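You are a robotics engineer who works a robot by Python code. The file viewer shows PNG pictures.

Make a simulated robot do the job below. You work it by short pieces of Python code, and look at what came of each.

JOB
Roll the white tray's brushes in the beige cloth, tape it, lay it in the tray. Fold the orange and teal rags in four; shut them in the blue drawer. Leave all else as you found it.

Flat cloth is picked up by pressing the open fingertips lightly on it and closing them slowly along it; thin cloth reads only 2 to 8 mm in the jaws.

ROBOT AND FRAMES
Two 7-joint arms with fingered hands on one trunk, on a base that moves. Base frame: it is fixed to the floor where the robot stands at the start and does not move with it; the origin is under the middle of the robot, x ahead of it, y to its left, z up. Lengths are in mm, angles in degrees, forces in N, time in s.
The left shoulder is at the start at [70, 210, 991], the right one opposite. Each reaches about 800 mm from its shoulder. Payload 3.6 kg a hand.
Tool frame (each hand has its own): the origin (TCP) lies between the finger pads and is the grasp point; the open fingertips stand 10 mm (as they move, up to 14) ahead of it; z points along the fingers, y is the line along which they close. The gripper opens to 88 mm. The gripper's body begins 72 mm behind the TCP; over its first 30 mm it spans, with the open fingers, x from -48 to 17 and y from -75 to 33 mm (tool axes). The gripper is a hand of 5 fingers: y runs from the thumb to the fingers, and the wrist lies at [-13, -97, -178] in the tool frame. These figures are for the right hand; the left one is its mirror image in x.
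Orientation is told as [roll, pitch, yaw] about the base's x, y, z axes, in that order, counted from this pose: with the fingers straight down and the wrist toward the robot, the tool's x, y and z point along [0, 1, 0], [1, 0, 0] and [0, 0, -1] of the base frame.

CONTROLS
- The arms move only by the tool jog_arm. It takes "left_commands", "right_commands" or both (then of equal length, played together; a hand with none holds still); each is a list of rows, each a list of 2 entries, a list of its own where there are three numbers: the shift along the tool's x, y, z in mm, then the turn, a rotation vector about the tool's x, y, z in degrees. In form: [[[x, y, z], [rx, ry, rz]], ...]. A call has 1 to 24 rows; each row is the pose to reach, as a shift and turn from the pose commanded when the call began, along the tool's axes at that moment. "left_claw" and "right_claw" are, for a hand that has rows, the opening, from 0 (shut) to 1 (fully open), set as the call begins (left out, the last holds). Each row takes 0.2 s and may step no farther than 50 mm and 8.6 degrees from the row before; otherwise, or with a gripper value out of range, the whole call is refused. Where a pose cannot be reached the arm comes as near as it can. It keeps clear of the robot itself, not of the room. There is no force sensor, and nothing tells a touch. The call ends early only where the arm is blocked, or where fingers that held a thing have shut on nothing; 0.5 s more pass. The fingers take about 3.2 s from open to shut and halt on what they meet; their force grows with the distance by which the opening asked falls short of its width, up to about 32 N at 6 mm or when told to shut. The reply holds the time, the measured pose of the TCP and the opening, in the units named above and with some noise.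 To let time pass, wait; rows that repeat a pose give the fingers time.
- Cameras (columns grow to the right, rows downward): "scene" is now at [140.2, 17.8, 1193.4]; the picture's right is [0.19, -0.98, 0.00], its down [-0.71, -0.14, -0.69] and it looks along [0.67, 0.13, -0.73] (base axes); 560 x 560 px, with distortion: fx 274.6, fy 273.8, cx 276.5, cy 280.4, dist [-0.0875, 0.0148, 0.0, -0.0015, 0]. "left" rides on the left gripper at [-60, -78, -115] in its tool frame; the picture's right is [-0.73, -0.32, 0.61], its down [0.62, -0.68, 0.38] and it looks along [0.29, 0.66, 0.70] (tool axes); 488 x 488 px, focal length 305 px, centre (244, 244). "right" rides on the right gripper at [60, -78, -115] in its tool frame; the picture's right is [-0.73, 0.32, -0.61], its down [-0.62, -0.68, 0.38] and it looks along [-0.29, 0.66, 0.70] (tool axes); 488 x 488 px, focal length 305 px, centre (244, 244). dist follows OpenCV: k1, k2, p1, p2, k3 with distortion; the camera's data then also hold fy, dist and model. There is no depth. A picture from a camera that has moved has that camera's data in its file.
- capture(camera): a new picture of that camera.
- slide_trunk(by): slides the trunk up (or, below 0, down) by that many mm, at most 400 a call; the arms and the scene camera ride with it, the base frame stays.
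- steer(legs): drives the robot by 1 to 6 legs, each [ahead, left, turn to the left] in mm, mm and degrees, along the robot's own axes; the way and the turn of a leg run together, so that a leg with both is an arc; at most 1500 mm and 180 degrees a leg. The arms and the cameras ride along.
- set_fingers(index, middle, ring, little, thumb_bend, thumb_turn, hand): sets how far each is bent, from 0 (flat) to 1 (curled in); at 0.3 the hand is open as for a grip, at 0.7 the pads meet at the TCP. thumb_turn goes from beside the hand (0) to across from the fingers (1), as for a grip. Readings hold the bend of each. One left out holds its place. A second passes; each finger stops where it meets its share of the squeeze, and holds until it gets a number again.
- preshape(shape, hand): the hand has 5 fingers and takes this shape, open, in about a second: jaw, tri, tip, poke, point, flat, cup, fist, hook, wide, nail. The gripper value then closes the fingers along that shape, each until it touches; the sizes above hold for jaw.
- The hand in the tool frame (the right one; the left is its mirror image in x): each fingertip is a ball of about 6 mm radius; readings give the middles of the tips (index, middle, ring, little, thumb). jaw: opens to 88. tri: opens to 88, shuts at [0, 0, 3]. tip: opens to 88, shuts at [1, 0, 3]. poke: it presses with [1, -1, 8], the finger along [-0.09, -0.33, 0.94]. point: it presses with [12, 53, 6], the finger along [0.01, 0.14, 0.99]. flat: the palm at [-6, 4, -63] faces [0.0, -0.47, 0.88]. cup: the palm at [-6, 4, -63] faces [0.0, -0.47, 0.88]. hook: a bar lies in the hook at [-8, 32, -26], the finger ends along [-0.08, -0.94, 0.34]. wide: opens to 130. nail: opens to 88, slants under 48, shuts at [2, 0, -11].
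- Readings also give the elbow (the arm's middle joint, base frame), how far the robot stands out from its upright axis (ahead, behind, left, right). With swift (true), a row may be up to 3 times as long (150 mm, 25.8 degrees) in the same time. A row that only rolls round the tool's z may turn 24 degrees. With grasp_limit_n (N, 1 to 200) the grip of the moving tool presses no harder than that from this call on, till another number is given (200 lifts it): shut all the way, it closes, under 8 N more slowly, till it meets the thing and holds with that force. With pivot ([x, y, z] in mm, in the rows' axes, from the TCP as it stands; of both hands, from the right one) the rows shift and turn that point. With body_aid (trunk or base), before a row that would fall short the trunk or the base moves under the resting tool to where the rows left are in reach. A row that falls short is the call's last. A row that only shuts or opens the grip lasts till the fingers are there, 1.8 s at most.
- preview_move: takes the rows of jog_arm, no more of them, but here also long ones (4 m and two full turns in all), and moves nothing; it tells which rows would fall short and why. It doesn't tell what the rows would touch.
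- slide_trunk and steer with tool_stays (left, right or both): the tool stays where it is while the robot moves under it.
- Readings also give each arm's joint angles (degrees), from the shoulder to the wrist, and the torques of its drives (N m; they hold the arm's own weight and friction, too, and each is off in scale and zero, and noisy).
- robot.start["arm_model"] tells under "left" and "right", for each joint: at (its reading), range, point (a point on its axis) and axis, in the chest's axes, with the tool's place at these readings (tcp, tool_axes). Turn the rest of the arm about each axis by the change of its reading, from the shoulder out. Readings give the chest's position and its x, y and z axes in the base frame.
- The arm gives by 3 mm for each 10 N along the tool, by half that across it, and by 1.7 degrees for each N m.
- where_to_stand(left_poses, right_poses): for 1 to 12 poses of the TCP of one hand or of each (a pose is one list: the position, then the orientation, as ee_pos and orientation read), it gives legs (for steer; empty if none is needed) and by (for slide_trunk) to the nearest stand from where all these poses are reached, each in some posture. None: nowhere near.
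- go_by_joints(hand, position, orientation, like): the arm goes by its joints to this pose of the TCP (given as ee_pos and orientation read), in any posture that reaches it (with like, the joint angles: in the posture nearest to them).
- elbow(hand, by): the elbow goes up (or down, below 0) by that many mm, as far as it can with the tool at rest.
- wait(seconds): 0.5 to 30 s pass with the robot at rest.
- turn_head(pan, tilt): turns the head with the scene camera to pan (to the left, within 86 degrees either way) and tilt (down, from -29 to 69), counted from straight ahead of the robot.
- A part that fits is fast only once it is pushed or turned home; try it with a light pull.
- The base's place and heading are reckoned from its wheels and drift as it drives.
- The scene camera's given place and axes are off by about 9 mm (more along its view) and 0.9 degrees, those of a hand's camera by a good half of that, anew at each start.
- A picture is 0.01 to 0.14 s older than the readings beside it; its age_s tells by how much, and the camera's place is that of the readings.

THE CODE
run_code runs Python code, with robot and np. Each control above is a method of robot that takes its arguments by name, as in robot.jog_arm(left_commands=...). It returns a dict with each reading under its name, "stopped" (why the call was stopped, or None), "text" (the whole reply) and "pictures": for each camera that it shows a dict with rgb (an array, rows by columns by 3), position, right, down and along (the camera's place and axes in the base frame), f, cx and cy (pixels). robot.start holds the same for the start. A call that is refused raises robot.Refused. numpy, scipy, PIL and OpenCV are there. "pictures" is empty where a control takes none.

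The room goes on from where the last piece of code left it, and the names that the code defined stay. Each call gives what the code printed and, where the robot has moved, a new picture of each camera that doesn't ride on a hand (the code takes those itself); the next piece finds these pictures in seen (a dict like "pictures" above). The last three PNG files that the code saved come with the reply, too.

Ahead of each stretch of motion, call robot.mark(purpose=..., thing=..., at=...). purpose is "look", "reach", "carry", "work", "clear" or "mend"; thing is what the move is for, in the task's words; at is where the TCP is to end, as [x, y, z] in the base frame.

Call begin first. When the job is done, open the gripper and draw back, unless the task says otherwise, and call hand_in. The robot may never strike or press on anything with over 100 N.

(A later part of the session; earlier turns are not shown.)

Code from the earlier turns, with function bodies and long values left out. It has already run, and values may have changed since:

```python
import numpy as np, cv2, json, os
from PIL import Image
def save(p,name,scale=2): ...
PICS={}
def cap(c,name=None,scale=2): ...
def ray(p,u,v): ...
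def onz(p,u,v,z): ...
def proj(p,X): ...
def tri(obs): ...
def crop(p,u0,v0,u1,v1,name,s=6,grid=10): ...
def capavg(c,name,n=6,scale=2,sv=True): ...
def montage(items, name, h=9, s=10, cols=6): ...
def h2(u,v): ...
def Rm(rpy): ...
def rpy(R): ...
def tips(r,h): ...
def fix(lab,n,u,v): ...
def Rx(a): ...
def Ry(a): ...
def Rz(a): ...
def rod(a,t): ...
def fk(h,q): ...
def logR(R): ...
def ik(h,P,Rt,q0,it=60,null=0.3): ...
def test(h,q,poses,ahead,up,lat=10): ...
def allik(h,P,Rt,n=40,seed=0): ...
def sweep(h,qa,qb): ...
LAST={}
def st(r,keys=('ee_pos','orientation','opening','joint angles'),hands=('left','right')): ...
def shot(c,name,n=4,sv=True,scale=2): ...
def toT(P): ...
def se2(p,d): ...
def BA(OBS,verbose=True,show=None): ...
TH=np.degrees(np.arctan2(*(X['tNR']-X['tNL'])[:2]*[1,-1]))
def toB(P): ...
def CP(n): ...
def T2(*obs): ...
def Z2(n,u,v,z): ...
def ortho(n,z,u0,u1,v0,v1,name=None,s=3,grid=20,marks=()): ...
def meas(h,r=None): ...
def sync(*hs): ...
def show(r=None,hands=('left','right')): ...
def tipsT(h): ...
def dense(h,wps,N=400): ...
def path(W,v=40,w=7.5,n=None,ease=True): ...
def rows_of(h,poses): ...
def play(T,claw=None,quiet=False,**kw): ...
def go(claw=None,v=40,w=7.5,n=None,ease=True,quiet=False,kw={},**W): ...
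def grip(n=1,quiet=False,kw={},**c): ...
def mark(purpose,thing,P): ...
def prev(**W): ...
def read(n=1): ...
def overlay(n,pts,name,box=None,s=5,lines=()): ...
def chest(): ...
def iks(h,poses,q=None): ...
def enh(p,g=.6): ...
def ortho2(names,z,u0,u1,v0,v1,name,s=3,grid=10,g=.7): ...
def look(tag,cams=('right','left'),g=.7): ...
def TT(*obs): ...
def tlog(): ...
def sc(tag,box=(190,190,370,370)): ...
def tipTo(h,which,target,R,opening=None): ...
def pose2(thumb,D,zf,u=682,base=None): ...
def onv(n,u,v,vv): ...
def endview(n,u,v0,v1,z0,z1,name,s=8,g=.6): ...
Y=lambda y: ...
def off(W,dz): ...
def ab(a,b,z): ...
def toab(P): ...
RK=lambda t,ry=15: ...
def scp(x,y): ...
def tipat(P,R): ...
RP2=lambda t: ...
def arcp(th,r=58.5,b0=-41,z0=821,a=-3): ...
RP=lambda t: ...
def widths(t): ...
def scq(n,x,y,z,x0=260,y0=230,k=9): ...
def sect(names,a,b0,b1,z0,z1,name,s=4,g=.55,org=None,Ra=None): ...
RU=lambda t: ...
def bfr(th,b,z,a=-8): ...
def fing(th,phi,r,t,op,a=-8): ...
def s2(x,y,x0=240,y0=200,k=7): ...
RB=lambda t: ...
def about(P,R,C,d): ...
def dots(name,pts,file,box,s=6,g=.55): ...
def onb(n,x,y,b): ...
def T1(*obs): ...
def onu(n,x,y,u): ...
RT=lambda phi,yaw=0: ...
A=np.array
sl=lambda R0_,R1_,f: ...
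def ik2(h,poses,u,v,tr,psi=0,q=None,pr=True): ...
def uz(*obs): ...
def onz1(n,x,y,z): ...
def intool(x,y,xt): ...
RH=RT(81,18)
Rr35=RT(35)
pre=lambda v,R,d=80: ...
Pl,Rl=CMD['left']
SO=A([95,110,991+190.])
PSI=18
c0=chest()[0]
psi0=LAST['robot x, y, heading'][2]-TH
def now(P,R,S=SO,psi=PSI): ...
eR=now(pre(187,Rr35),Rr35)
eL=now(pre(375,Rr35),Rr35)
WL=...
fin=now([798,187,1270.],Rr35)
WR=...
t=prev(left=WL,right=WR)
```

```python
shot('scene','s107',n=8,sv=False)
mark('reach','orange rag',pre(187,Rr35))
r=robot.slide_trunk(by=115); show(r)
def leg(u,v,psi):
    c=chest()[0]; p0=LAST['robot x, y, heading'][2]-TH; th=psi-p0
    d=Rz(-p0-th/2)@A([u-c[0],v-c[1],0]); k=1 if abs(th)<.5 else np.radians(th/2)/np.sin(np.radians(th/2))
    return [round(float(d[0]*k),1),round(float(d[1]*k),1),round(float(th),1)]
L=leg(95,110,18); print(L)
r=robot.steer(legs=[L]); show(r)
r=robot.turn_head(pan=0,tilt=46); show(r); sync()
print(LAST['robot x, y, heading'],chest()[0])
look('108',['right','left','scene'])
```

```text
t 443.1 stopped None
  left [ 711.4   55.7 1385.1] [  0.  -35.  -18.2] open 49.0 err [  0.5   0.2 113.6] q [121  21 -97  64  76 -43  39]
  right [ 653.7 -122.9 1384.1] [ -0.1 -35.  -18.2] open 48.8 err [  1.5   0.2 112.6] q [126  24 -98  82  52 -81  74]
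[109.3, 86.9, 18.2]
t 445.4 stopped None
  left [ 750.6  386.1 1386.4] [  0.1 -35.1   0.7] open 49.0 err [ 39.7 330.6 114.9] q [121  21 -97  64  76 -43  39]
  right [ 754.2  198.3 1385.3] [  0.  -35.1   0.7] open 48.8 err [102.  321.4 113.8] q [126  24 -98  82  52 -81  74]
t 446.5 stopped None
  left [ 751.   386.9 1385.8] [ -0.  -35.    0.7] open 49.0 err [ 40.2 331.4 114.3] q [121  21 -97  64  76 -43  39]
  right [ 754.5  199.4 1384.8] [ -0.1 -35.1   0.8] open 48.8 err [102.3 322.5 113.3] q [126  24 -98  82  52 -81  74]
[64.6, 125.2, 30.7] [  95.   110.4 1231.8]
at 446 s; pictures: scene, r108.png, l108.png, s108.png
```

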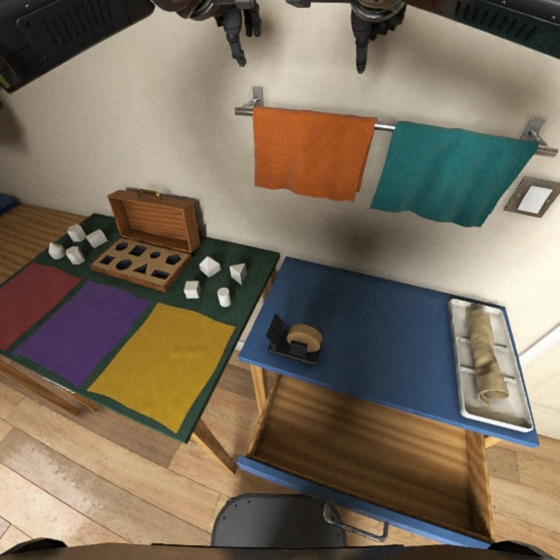

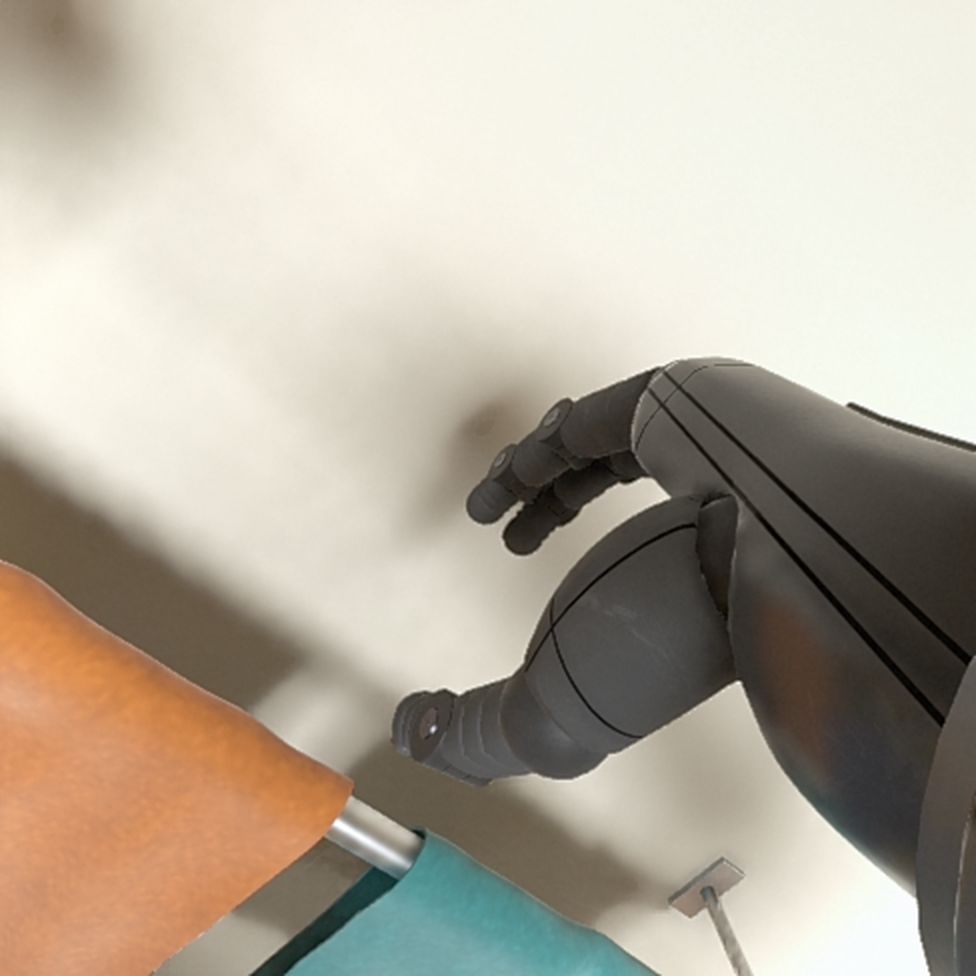

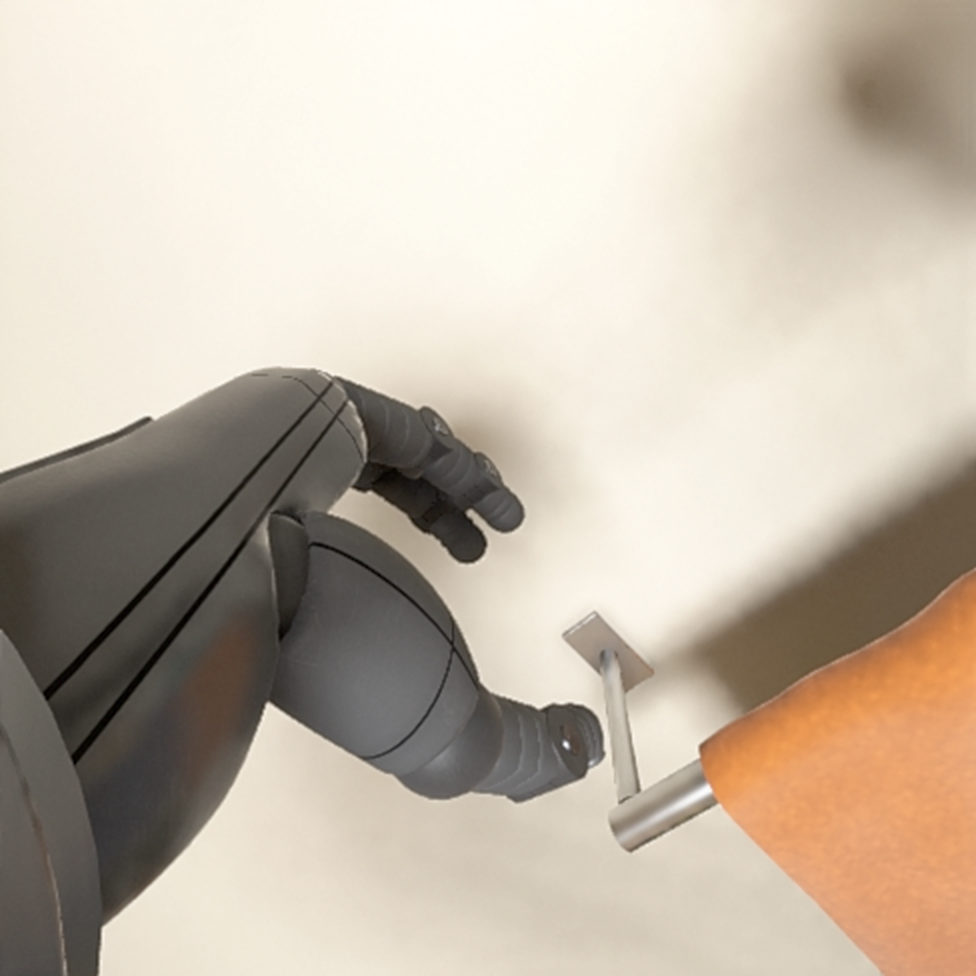

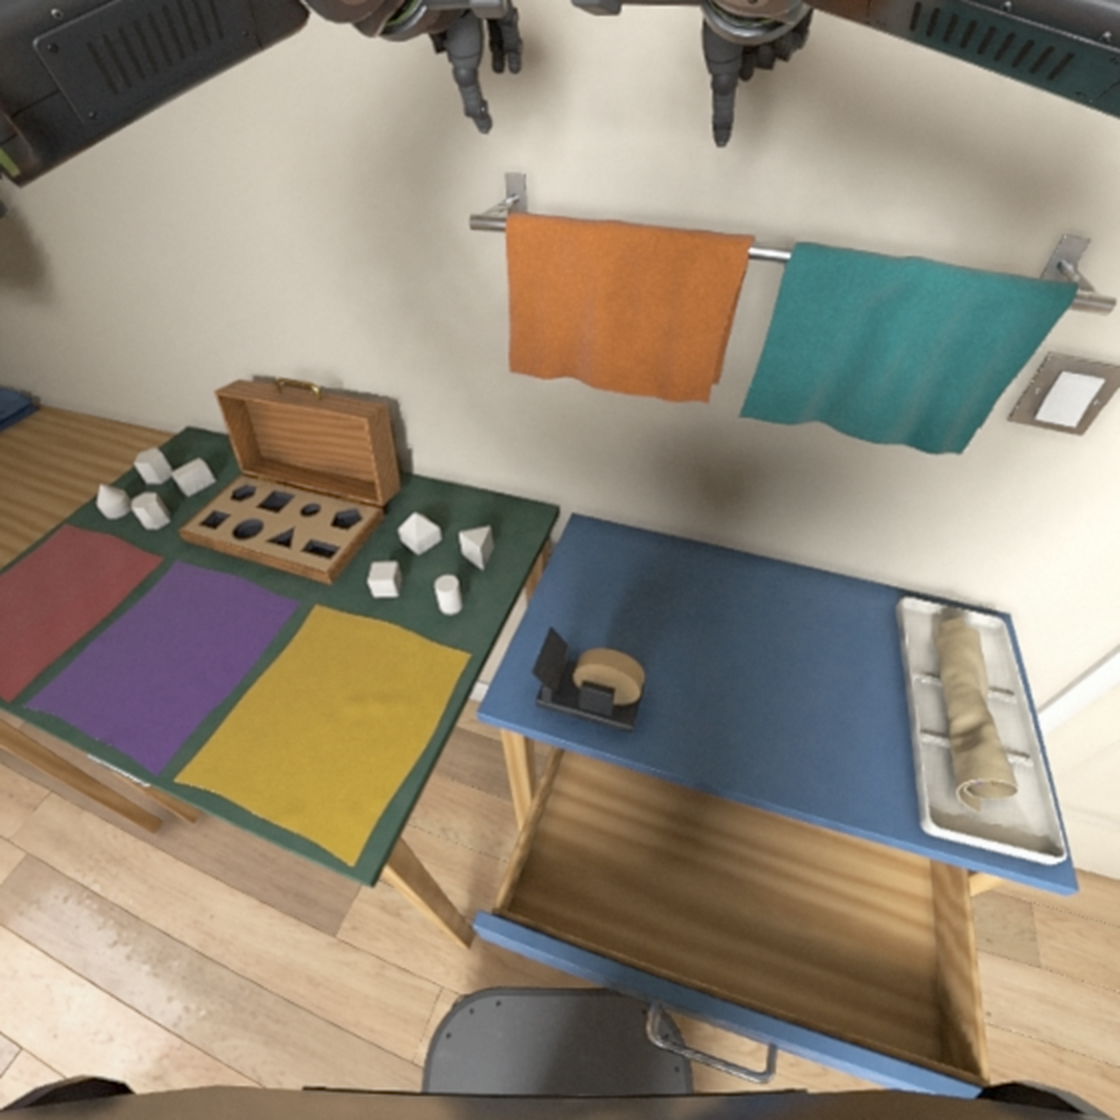

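```python
print([Z2('s108',x,y,799.5).round(0) for x,y in [(573,514),(1012,613),(477,712),(1079,886)]])
print('rail L',T2(('l108',620,836),('s108',471,222)))
print('or top R',T2(('r108',352,780),('s108',753,237)), 'or top L',T2(('l108',700,746),('s108',509,213)))
W={'right':[(pre(187,Rr35,42),Rr35)],'left':[(pre(375,Rr35,42),Rr35)]}
mark('reach','orange rag',A([798,187,1270.]))
go(**W,n=7)
look('109',['right','left'])
```

```text
[array([899., 358., 800.]), array([ 906., -339.,  800.]), array([509., 359., 800.]), array([ 515., -339.,  800.])]
rail L (array([ 795.1,  442.2, 1269.3]), [0.2, 0.2])
or top R (array([ 803.7,  162.7, 1279.4]), [1.0, 1.0]) or top L (array([ 800.8,  398.6, 1279.5]), [2.7, 2.7])
t 448.8 stopped None
  right [ 773.8  186.9 1304.9] [ -0.2 -35.1   0.3] open 48.8 err [-0.1 -0.1  0.5] q [ 130   26 -117   90   53  -71   90]
  left [ 774.1  374.7 1304.3] [  0.  -34.9   0.3] open 49.0 err [ 0.2 -0.3 -0.1] q [ 115   21 -101   68   64  -37   51]
at 449 s; pictures: scene, r109.png, l109.png
```

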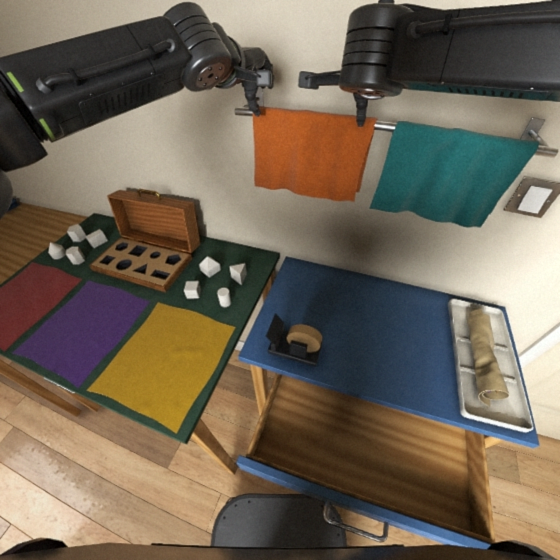

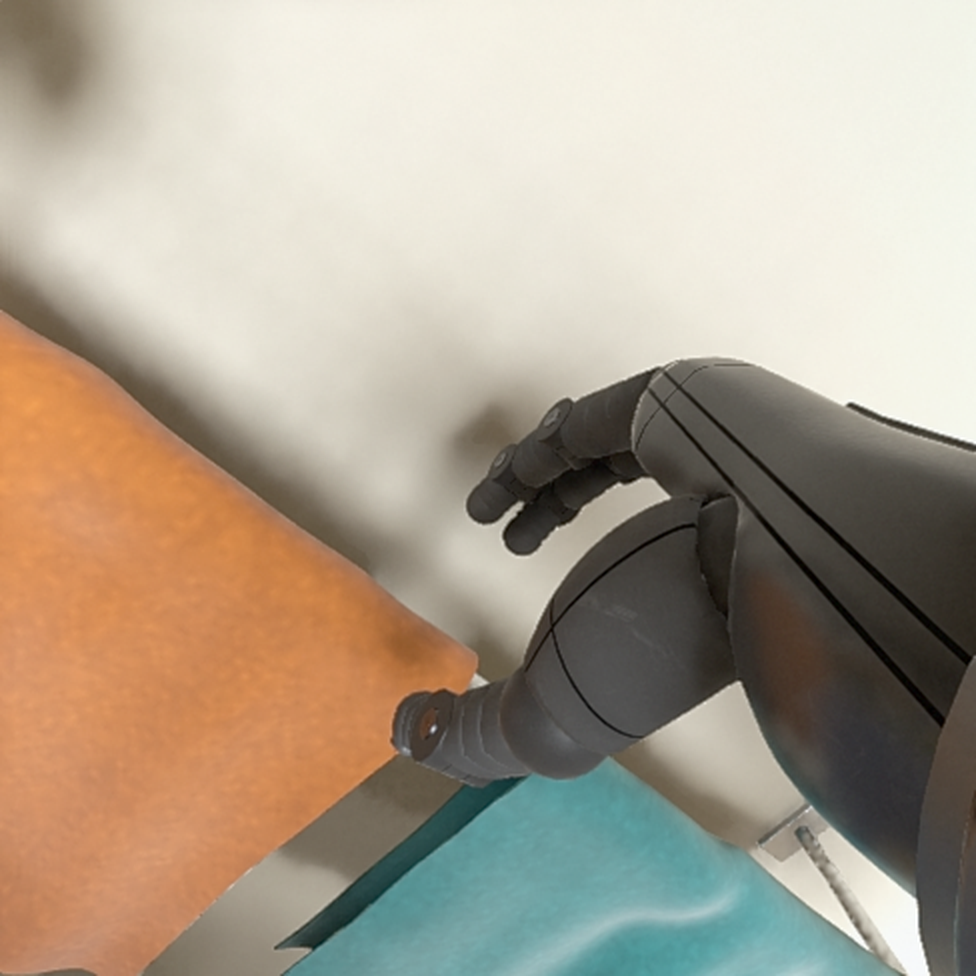

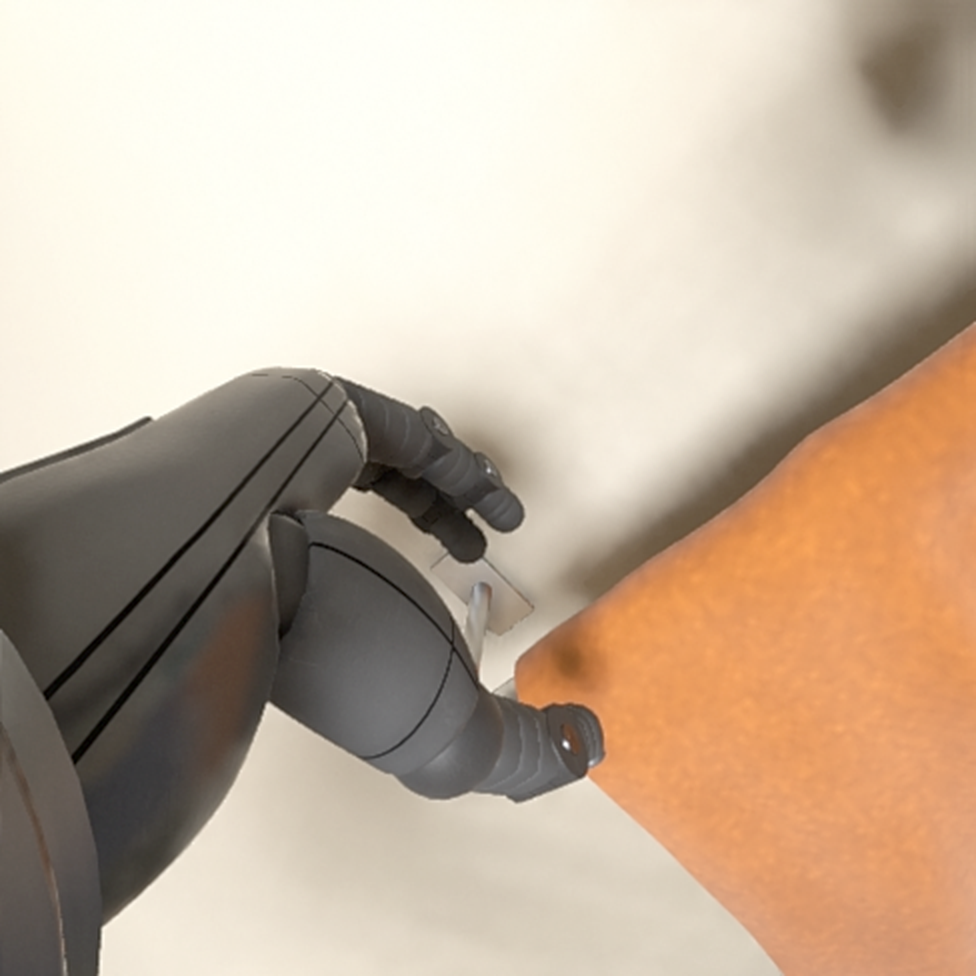

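```python
def zoom(n,x,y,w=40,s=9,g=.9):
    return np.array(Image.fromarray(enh(PICS[n],g)['rgb']).crop((x-w//2,y-w//2,x+w//2,y+w//2)).resize((w*s,w*s),Image.BICUBIC))
Image.fromarray(np.vstack([np.hstack([zoom('r108',188,418,60),zoom('r109',240,338,60)]),np.hstack([zoom('l108',330,402,60),zoom('l109',255,340,60)])])).save('c1.png')
print('teal back left',T2(('r109',276,948),('s108',744,415)))
```

```text
teal back left (array([ 822.9,  122.1, 1096. ]), [12.7, 12.7])
at 449 s; pictures: c1.png
```

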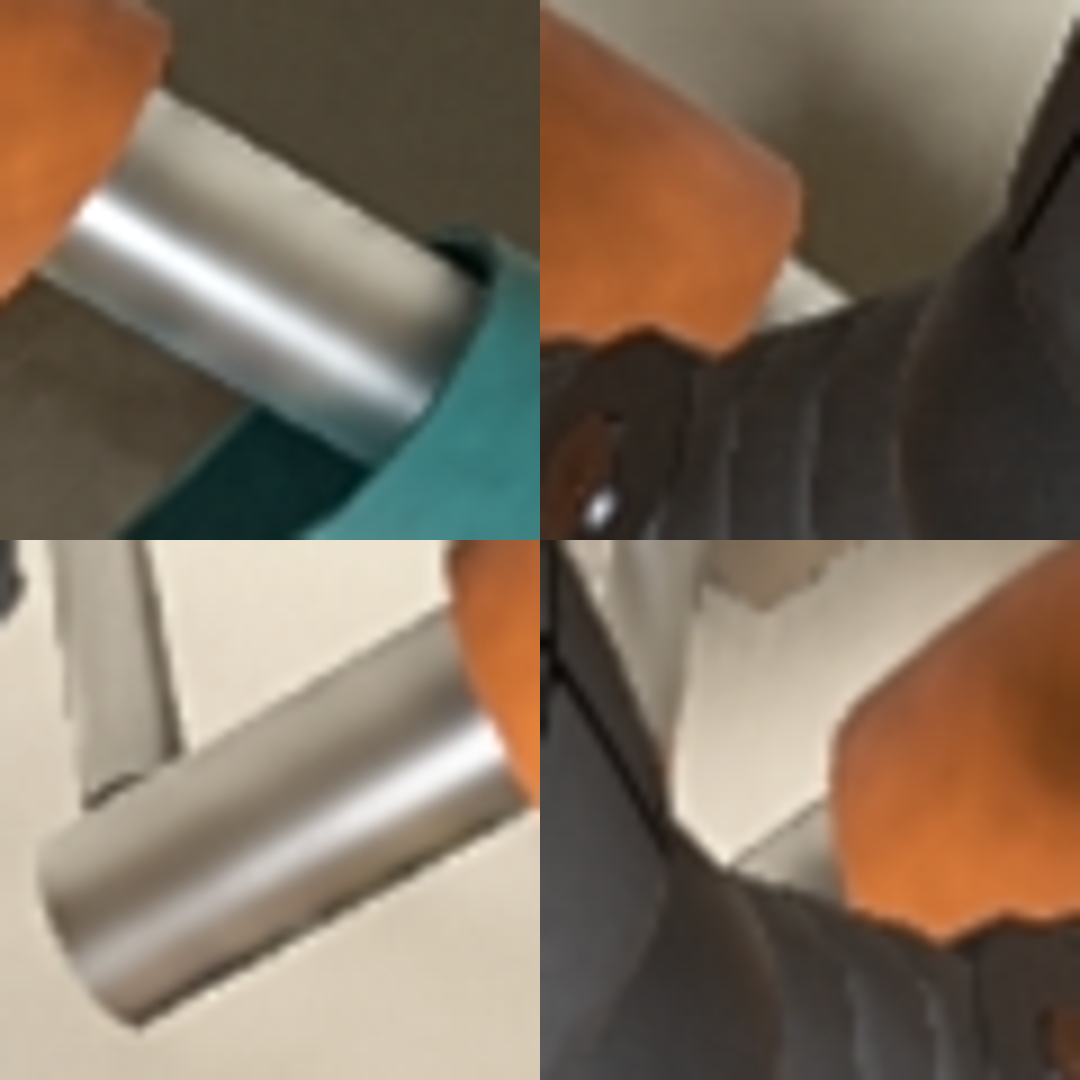

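```python
def railfit(obs):
    M=[];b=[]
    for n,x,y,sg in obs:
        o,d=ray(CP(n),x,y); nn=A([-d[2],d[0]]); nn/=np.linalg.norm(nn)   # points up
        M.append([*nn,sg]); b.append(nn@o[[0,2]])
    M=A(M);b=A(b); X=np.linalg.lstsq(M,b,rcond=None)[0]; return X.round(1),(M@X-b).round(1)
px=lambda x0,y0,X,Y: (x0-30+X/9-.5,y0-30+Y/9-.5)
print('right',railfit([('r108',*px(188,418,300,168),1),('r108',*px(188,418,150,338),-1),('r109',*px(240,338,280,280),1)]))
print('left',railfit([('l108',*px(330,402,320,672-540),1),('l108',*px(330,402,350,912-540),-1),('l109',*px(255,340,780-540,830-540),1)]))
print('right+scene',railfit([('r108',*px(188,418,300,168),1),('r108',*px(188,418,150,338),-1),('r109',*px(240,338,280,280),1),('s108',384.5,127,0)]))
print('left+scene',railfit([('l108',*px(330,402,320,672-540),1),('l108',*px(330,402,350,912-540),-1),('l109',*px(255,340,780-540,830-540),1),('s108',243,111.3,0)]))
print('edges',onu('r109',*px(240,338,240,270),797),onu('l109',*px(255,340,832-540,800-540),797))
```

```text
right (array([ 798.2, 1268.8,    8.1]), array([0., 0., 0.]))
left (array([ 797.7, 1269.2,    7.9]), array([0., 0., 0.]))
right+scene (array([ 800.4, 1266.8,    8.5]), array([ 0.3, -0.1, -0.4,  0.2]))
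left+scene (array([ 798.4, 1268.5,    8. ]), array([ 0.1, -0. , -0.1,  0.1]))
edges [ 797.   160.  1277.3] [ 797.   400.2 1278.1]
at 449 s; pictures: none, as the robot has not moved
```

```python
RC=lambda v: A([798,v,1269.])
def onrail(v,R,h): return (RC(v)-R[:,2]*(3+h),R)   # tip centres h before the rail's centre
vr,vl=186,374
go(right=[onrail(vr,Rr35,0.5)],left=[onrail(vl,Rr35,0.5)],n=5)
grip(left=0,right=0,kw=dict(grasp_limit_n=8))
look('110',['right','left'])
for h in ('right','left'): print((tipsT(h)[[0,1,4]]-RC(0)).round(1))
```

```text
t 450.3 stopped None
  right [ 795.4  184.9 1273.2] [ -0.2 -35.1   0.3] open 48.8 err [-0.6 -1.1  1.3] q [ 126   26 -118   88   48  -69   92]
  left [ 796.6  374.  1272.3] [  0.  -34.9   0.3] open 49.0 err [0.6 0.  0.4] q [ 110   18 -101   63   61  -34   51]
t 452.9 stopped None
  left [ 796.6  374.3 1274.5] [ -0.1 -35.1   0.5] open 6.3 err [0.6 0.3 2.6] q [ 110   18 -101   63   62  -34   51]
  right [ 795.7  184.4 1275.7] [ -0.  -35.3   0.1] open 5.4 err [-0.3 -1.6  3.8] q [ 126   26 -118   88   48  -69   92]
[[ 10.7 194.7   8.7]
 [  9.1 177.9   8.8]
 [-13.3 183.8  -4.8]]
[[ 10.6 364.1   7.6]
 [ 11.1 381.1   8.7]
 [-13.8 374.9  -6.8]]
at 455 s; pictures: scene, r110.png, l110.png
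```

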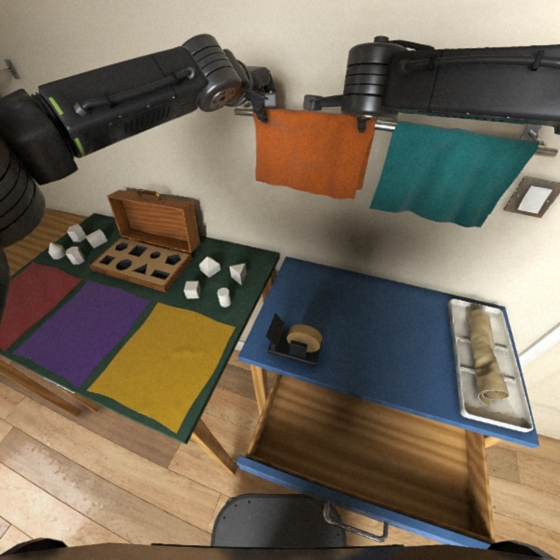

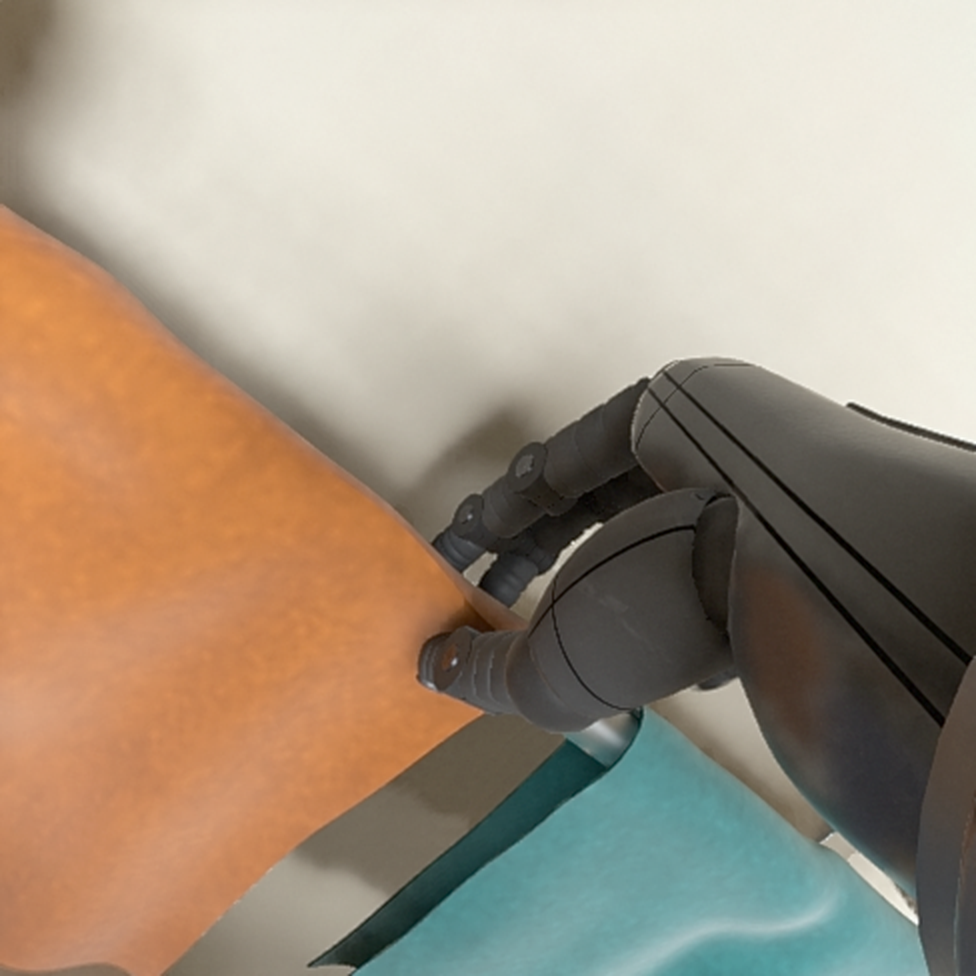

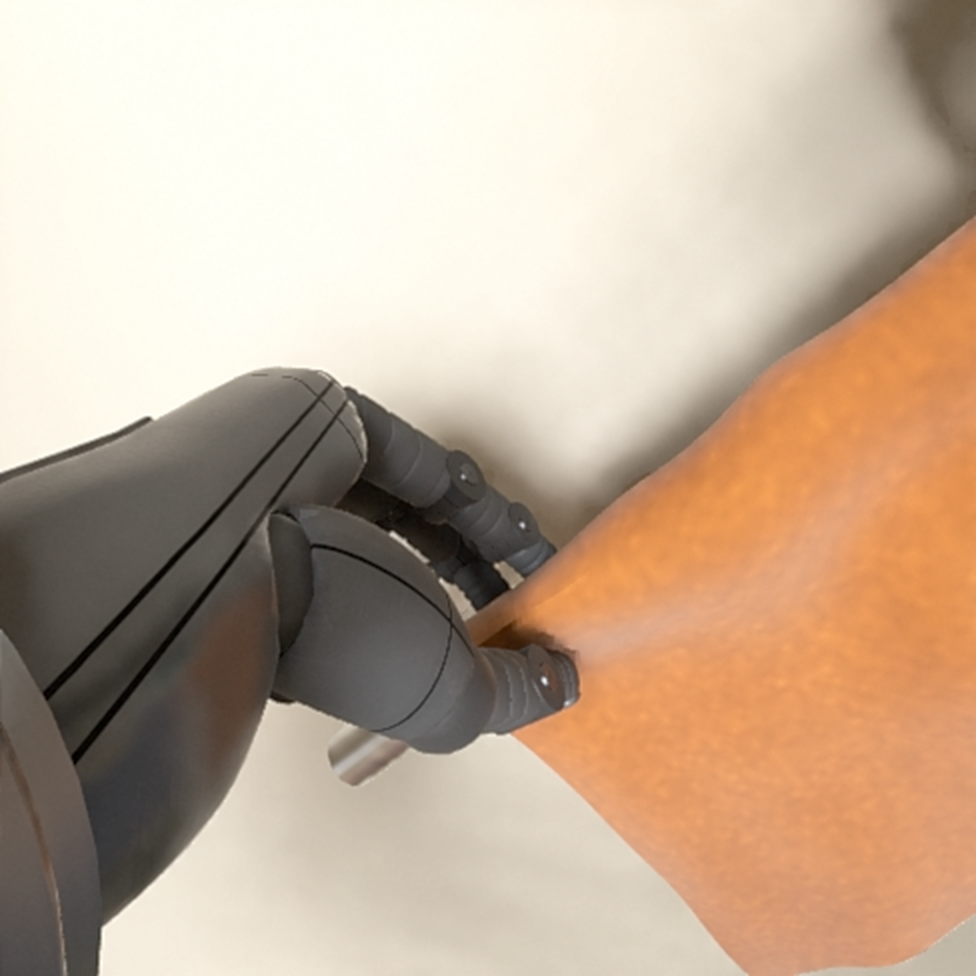

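```python
hs=[2,3.5,5,6.5,7.7,8.7,9.6,10.4,11.1,11.8,12.4,13,13.5,14,14,14]
mark('work','orange rag',onrail(vr,Rr35,14)[0])
try:
    play({'right':[onrail(vr,Rr35,h) for h in hs],'left':[onrail(vl,Rr35,h) for h in hs]})
except RuntimeError as e: print(e)
look('111',['right','left'])
for h in ('right','left'): print((tipsT(h)[[0,1,4]]-RC(0)).round(1))
```

```text
t 458.0 stopped None
  right [ 787.7  185.3 1284.6] [  0.1 -35.2   0. ] open 0.7 err [-0.6 -0.7  1.7] q [ 128   26 -118   89   50  -70   92]
  left [ 788.6  373.7 1284.7] [ -0.1 -35.2   0.3] open 4.1 err [ 0.4 -0.3  1.8] q [ 112   19 -100   65   62  -35   51]
[[ -4.2 193.   14.2]
 [ -4.1 178.4  16.9]
 [-16.7 186.6   8.9]]
[[ -1.9 365.2  16.3]
 [ -1.6 381.   16.6]
 [-15.4 373.4   8.9]]
at 458 s; pictures: scene, r111.png, l111.png
```

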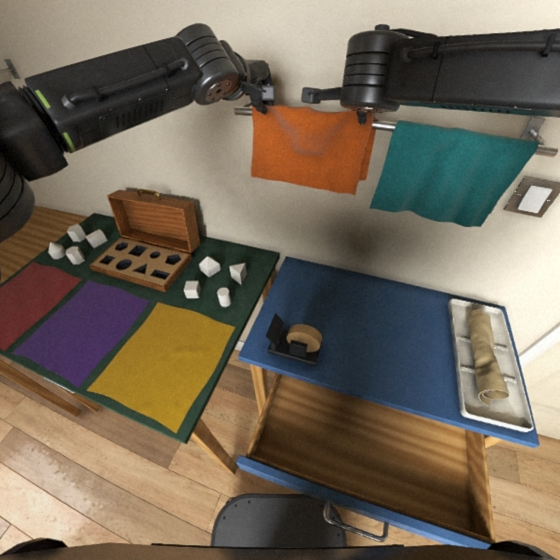

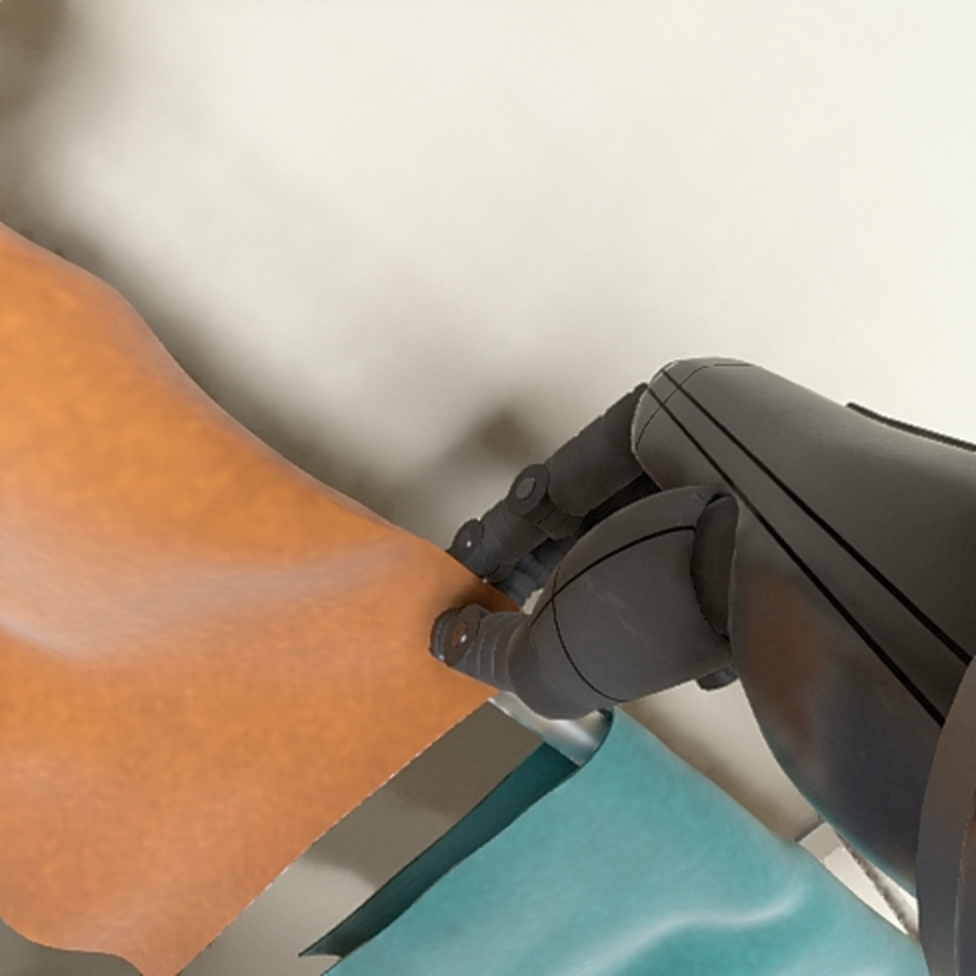

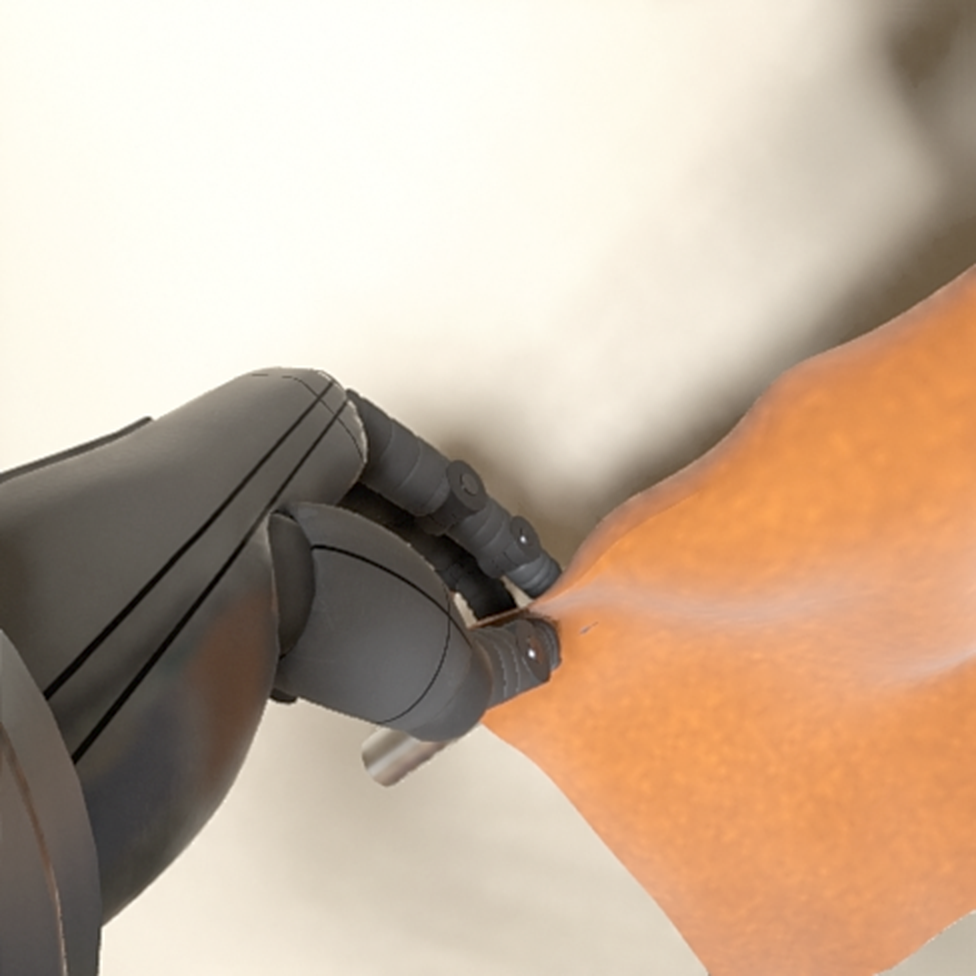

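```python
Rq=RT(38)
mark('carry','orange rag',A([770,vr,1318.]))
try:
    grip(left=0,right=0,kw=dict(grasp_limit_n=18))
    go(right=[(A([772,vr,1316.]),Rq)],left=[(A([772,vl,1316.]),Rq)],n=6)
except RuntimeError as e: print(e)
look('112',['right','left']); sc(112,(210,60,410,240))
```

```text
t 459.7 stopped None
  left [ 786.5  373.9 1285.3] [ -0.1 -35.1   0.3] open 1.4 err [-1.7 -0.1  2.4] q [ 112   19 -100   65   62  -36   50]
  right [ 786.9  185.6 1284.3] [ -0.  -35.1   0. ] open 0.0 err [-1.4 -0.4  1.4] q [ 128   26 -118   88   50  -69   91]
t 462.6 stopped None
  right [ 771.6  185.6 1316.8] [ -0.1 -38.    0.2] open 0.0 err [-0.4 -0.4  0.8] q [ 131   26 -117   91   50  -72   91]
  left [ 771.8  374.1 1316.1] [ -0.2 -38.    0.4] open 0.0 err [-0.2  0.1  0.1] q [ 115   22 -100   70   59  -37   55]
at 464 s; pictures: scene, r112.png, l112.png, c1.png
```

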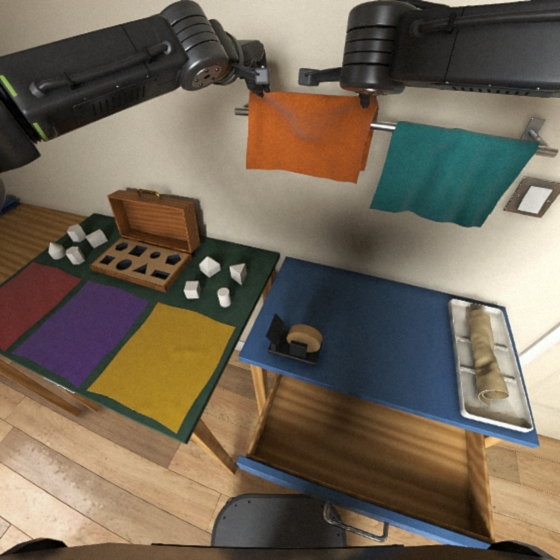

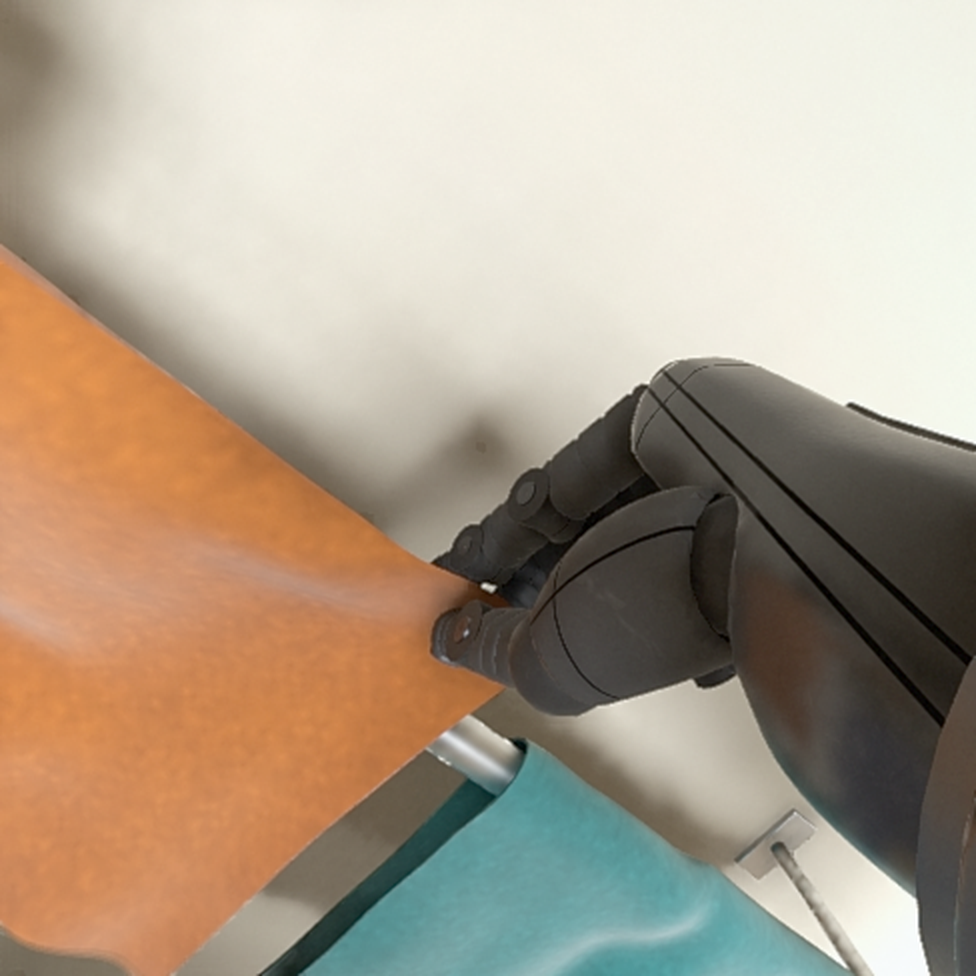

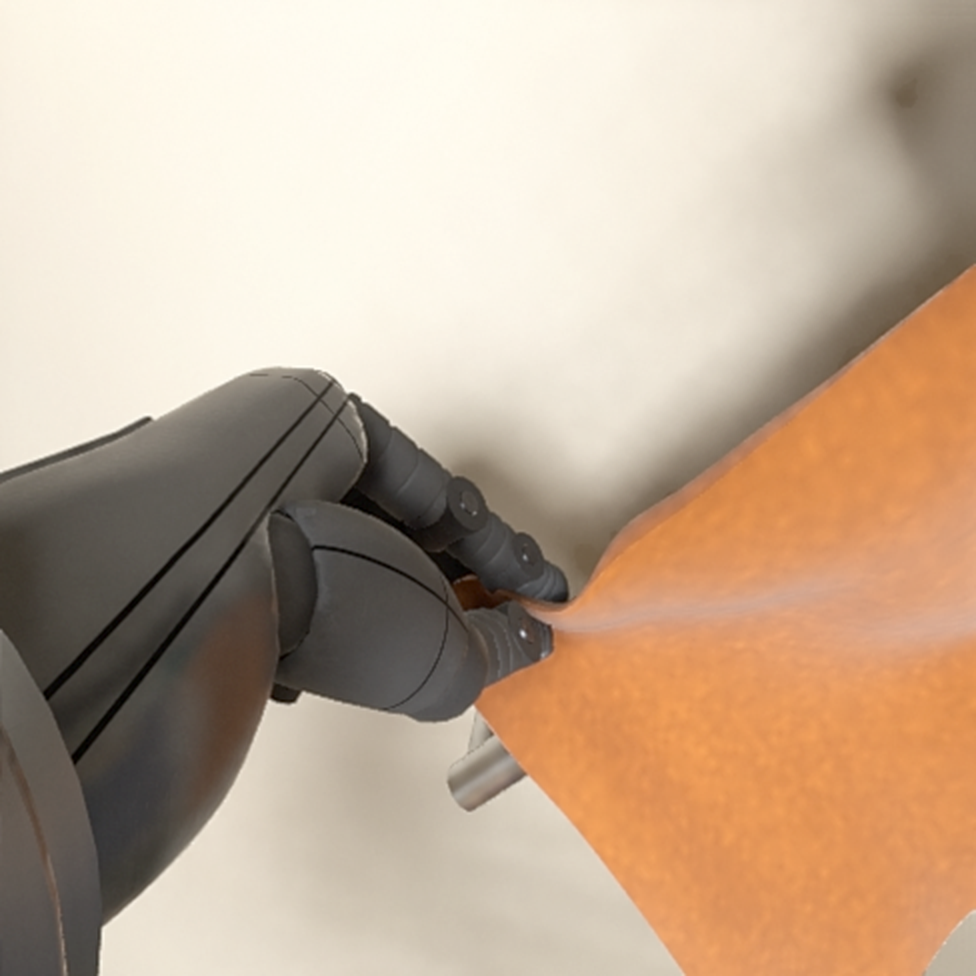

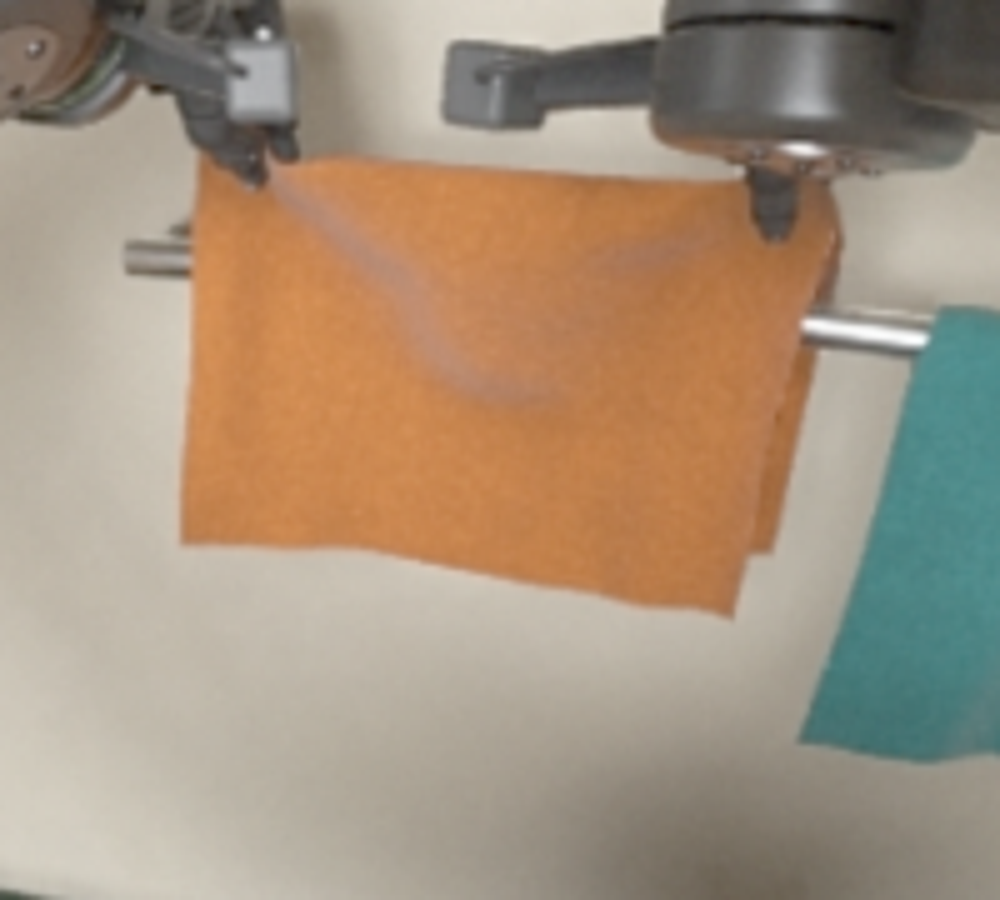

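```python
def pair(c,yaw,tilt,w=188):
    d=Rz(yaw)@A([0,w/2,0]); R=RT(tilt,yaw); return (A(c,float)-d,R),(A(c,float)+d,R)
def pairs(lst,w=188):
    pp=[pair(*x,w=w) for x in lst]; return dict(right=[p[0] for p in pp],left=[p[1] for p in pp])
W=pairs([([750,280,1365],2,44),([712,280,1400],8,50),([668,280,1400],18,52)])
iks('right',W['right']); iks('left',W['left']); t=prev(**W); print(t[:200])
if t.startswith('every'):
    mark('carry','orange rag',W['right'][-1][0])
    go(**W,n=14)
    look('113',['right','left']); sc(113,(170,0,410,240))
```

```text
right [ 753.3  186.1 1365. ] q [ 131.   29. -110.   94.   44.  -76.   88.] err 0.0 0.0 elbow [ 475. -113. 1409.] wrist [ 561.  167. 1426.]
   right [ 725.1  186.9 1400. ] q [ 131.   34. -104.  101.   39.  -75.   86.] err 0.0 0.0 elbow [ 472. -138. 1405.] wrist [ 530.  147. 1440.]
   right [ 697.   190.6 1400. ] q [125.  41. -94. 109.  35. -71.  81.] err 0.0 0.0 elbow [ 480. -168. 1375.] wrist [ 511.  117. 1433.]
   left [ 746.7  373.9 1365. ] q [104.  25. -76.  77.  44. -49.  50.] err 0.0 0.0 elbow [ 322.  519. 1311.] wrist [ 553.  380. 1426.]
   left [ 698.9  373.1 1400. ] q [110.  30. -80.  91.  35. -59.  65.] err 0.0 0.0 elbow [ 295.  538. 1334.] wrist [ 501.  358. 1440.]
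   left [ 639.   369.4 1400. ] q [127.  33. -97. 106.  36. -72.  85.] err 0.0 0.0 elbow [ 253.  537. 1393.] wrist [ 445.  320. 1433.]
every row is in reach
left fingertips at the last pose, as now bent (base frame): [[558.0, 487.0, 1400.0], [550.0, 501.0, 1400.0], [500.0, 487.0, 1431.0], [491.0, 494.0, 1432.0], [549.0, 491.0, 1395.0
t 467.0 stopped None
  right [ 696.   189.7 1401.2] [  0.1 -52.   17.8] open 0.0 err [-1.  -0.9  1.2] q [ 141   38 -113  110   40  -64   91]
  left [ 638.8  369.2 1400.4] [ -0.3 -52.2  18.3] open 0.0 err [-0.2 -0.2  0.4] q [127  33 -96 106  36 -72  85]
at 469 s; pictures: scene, r113.png, l113.png, c1.png
```

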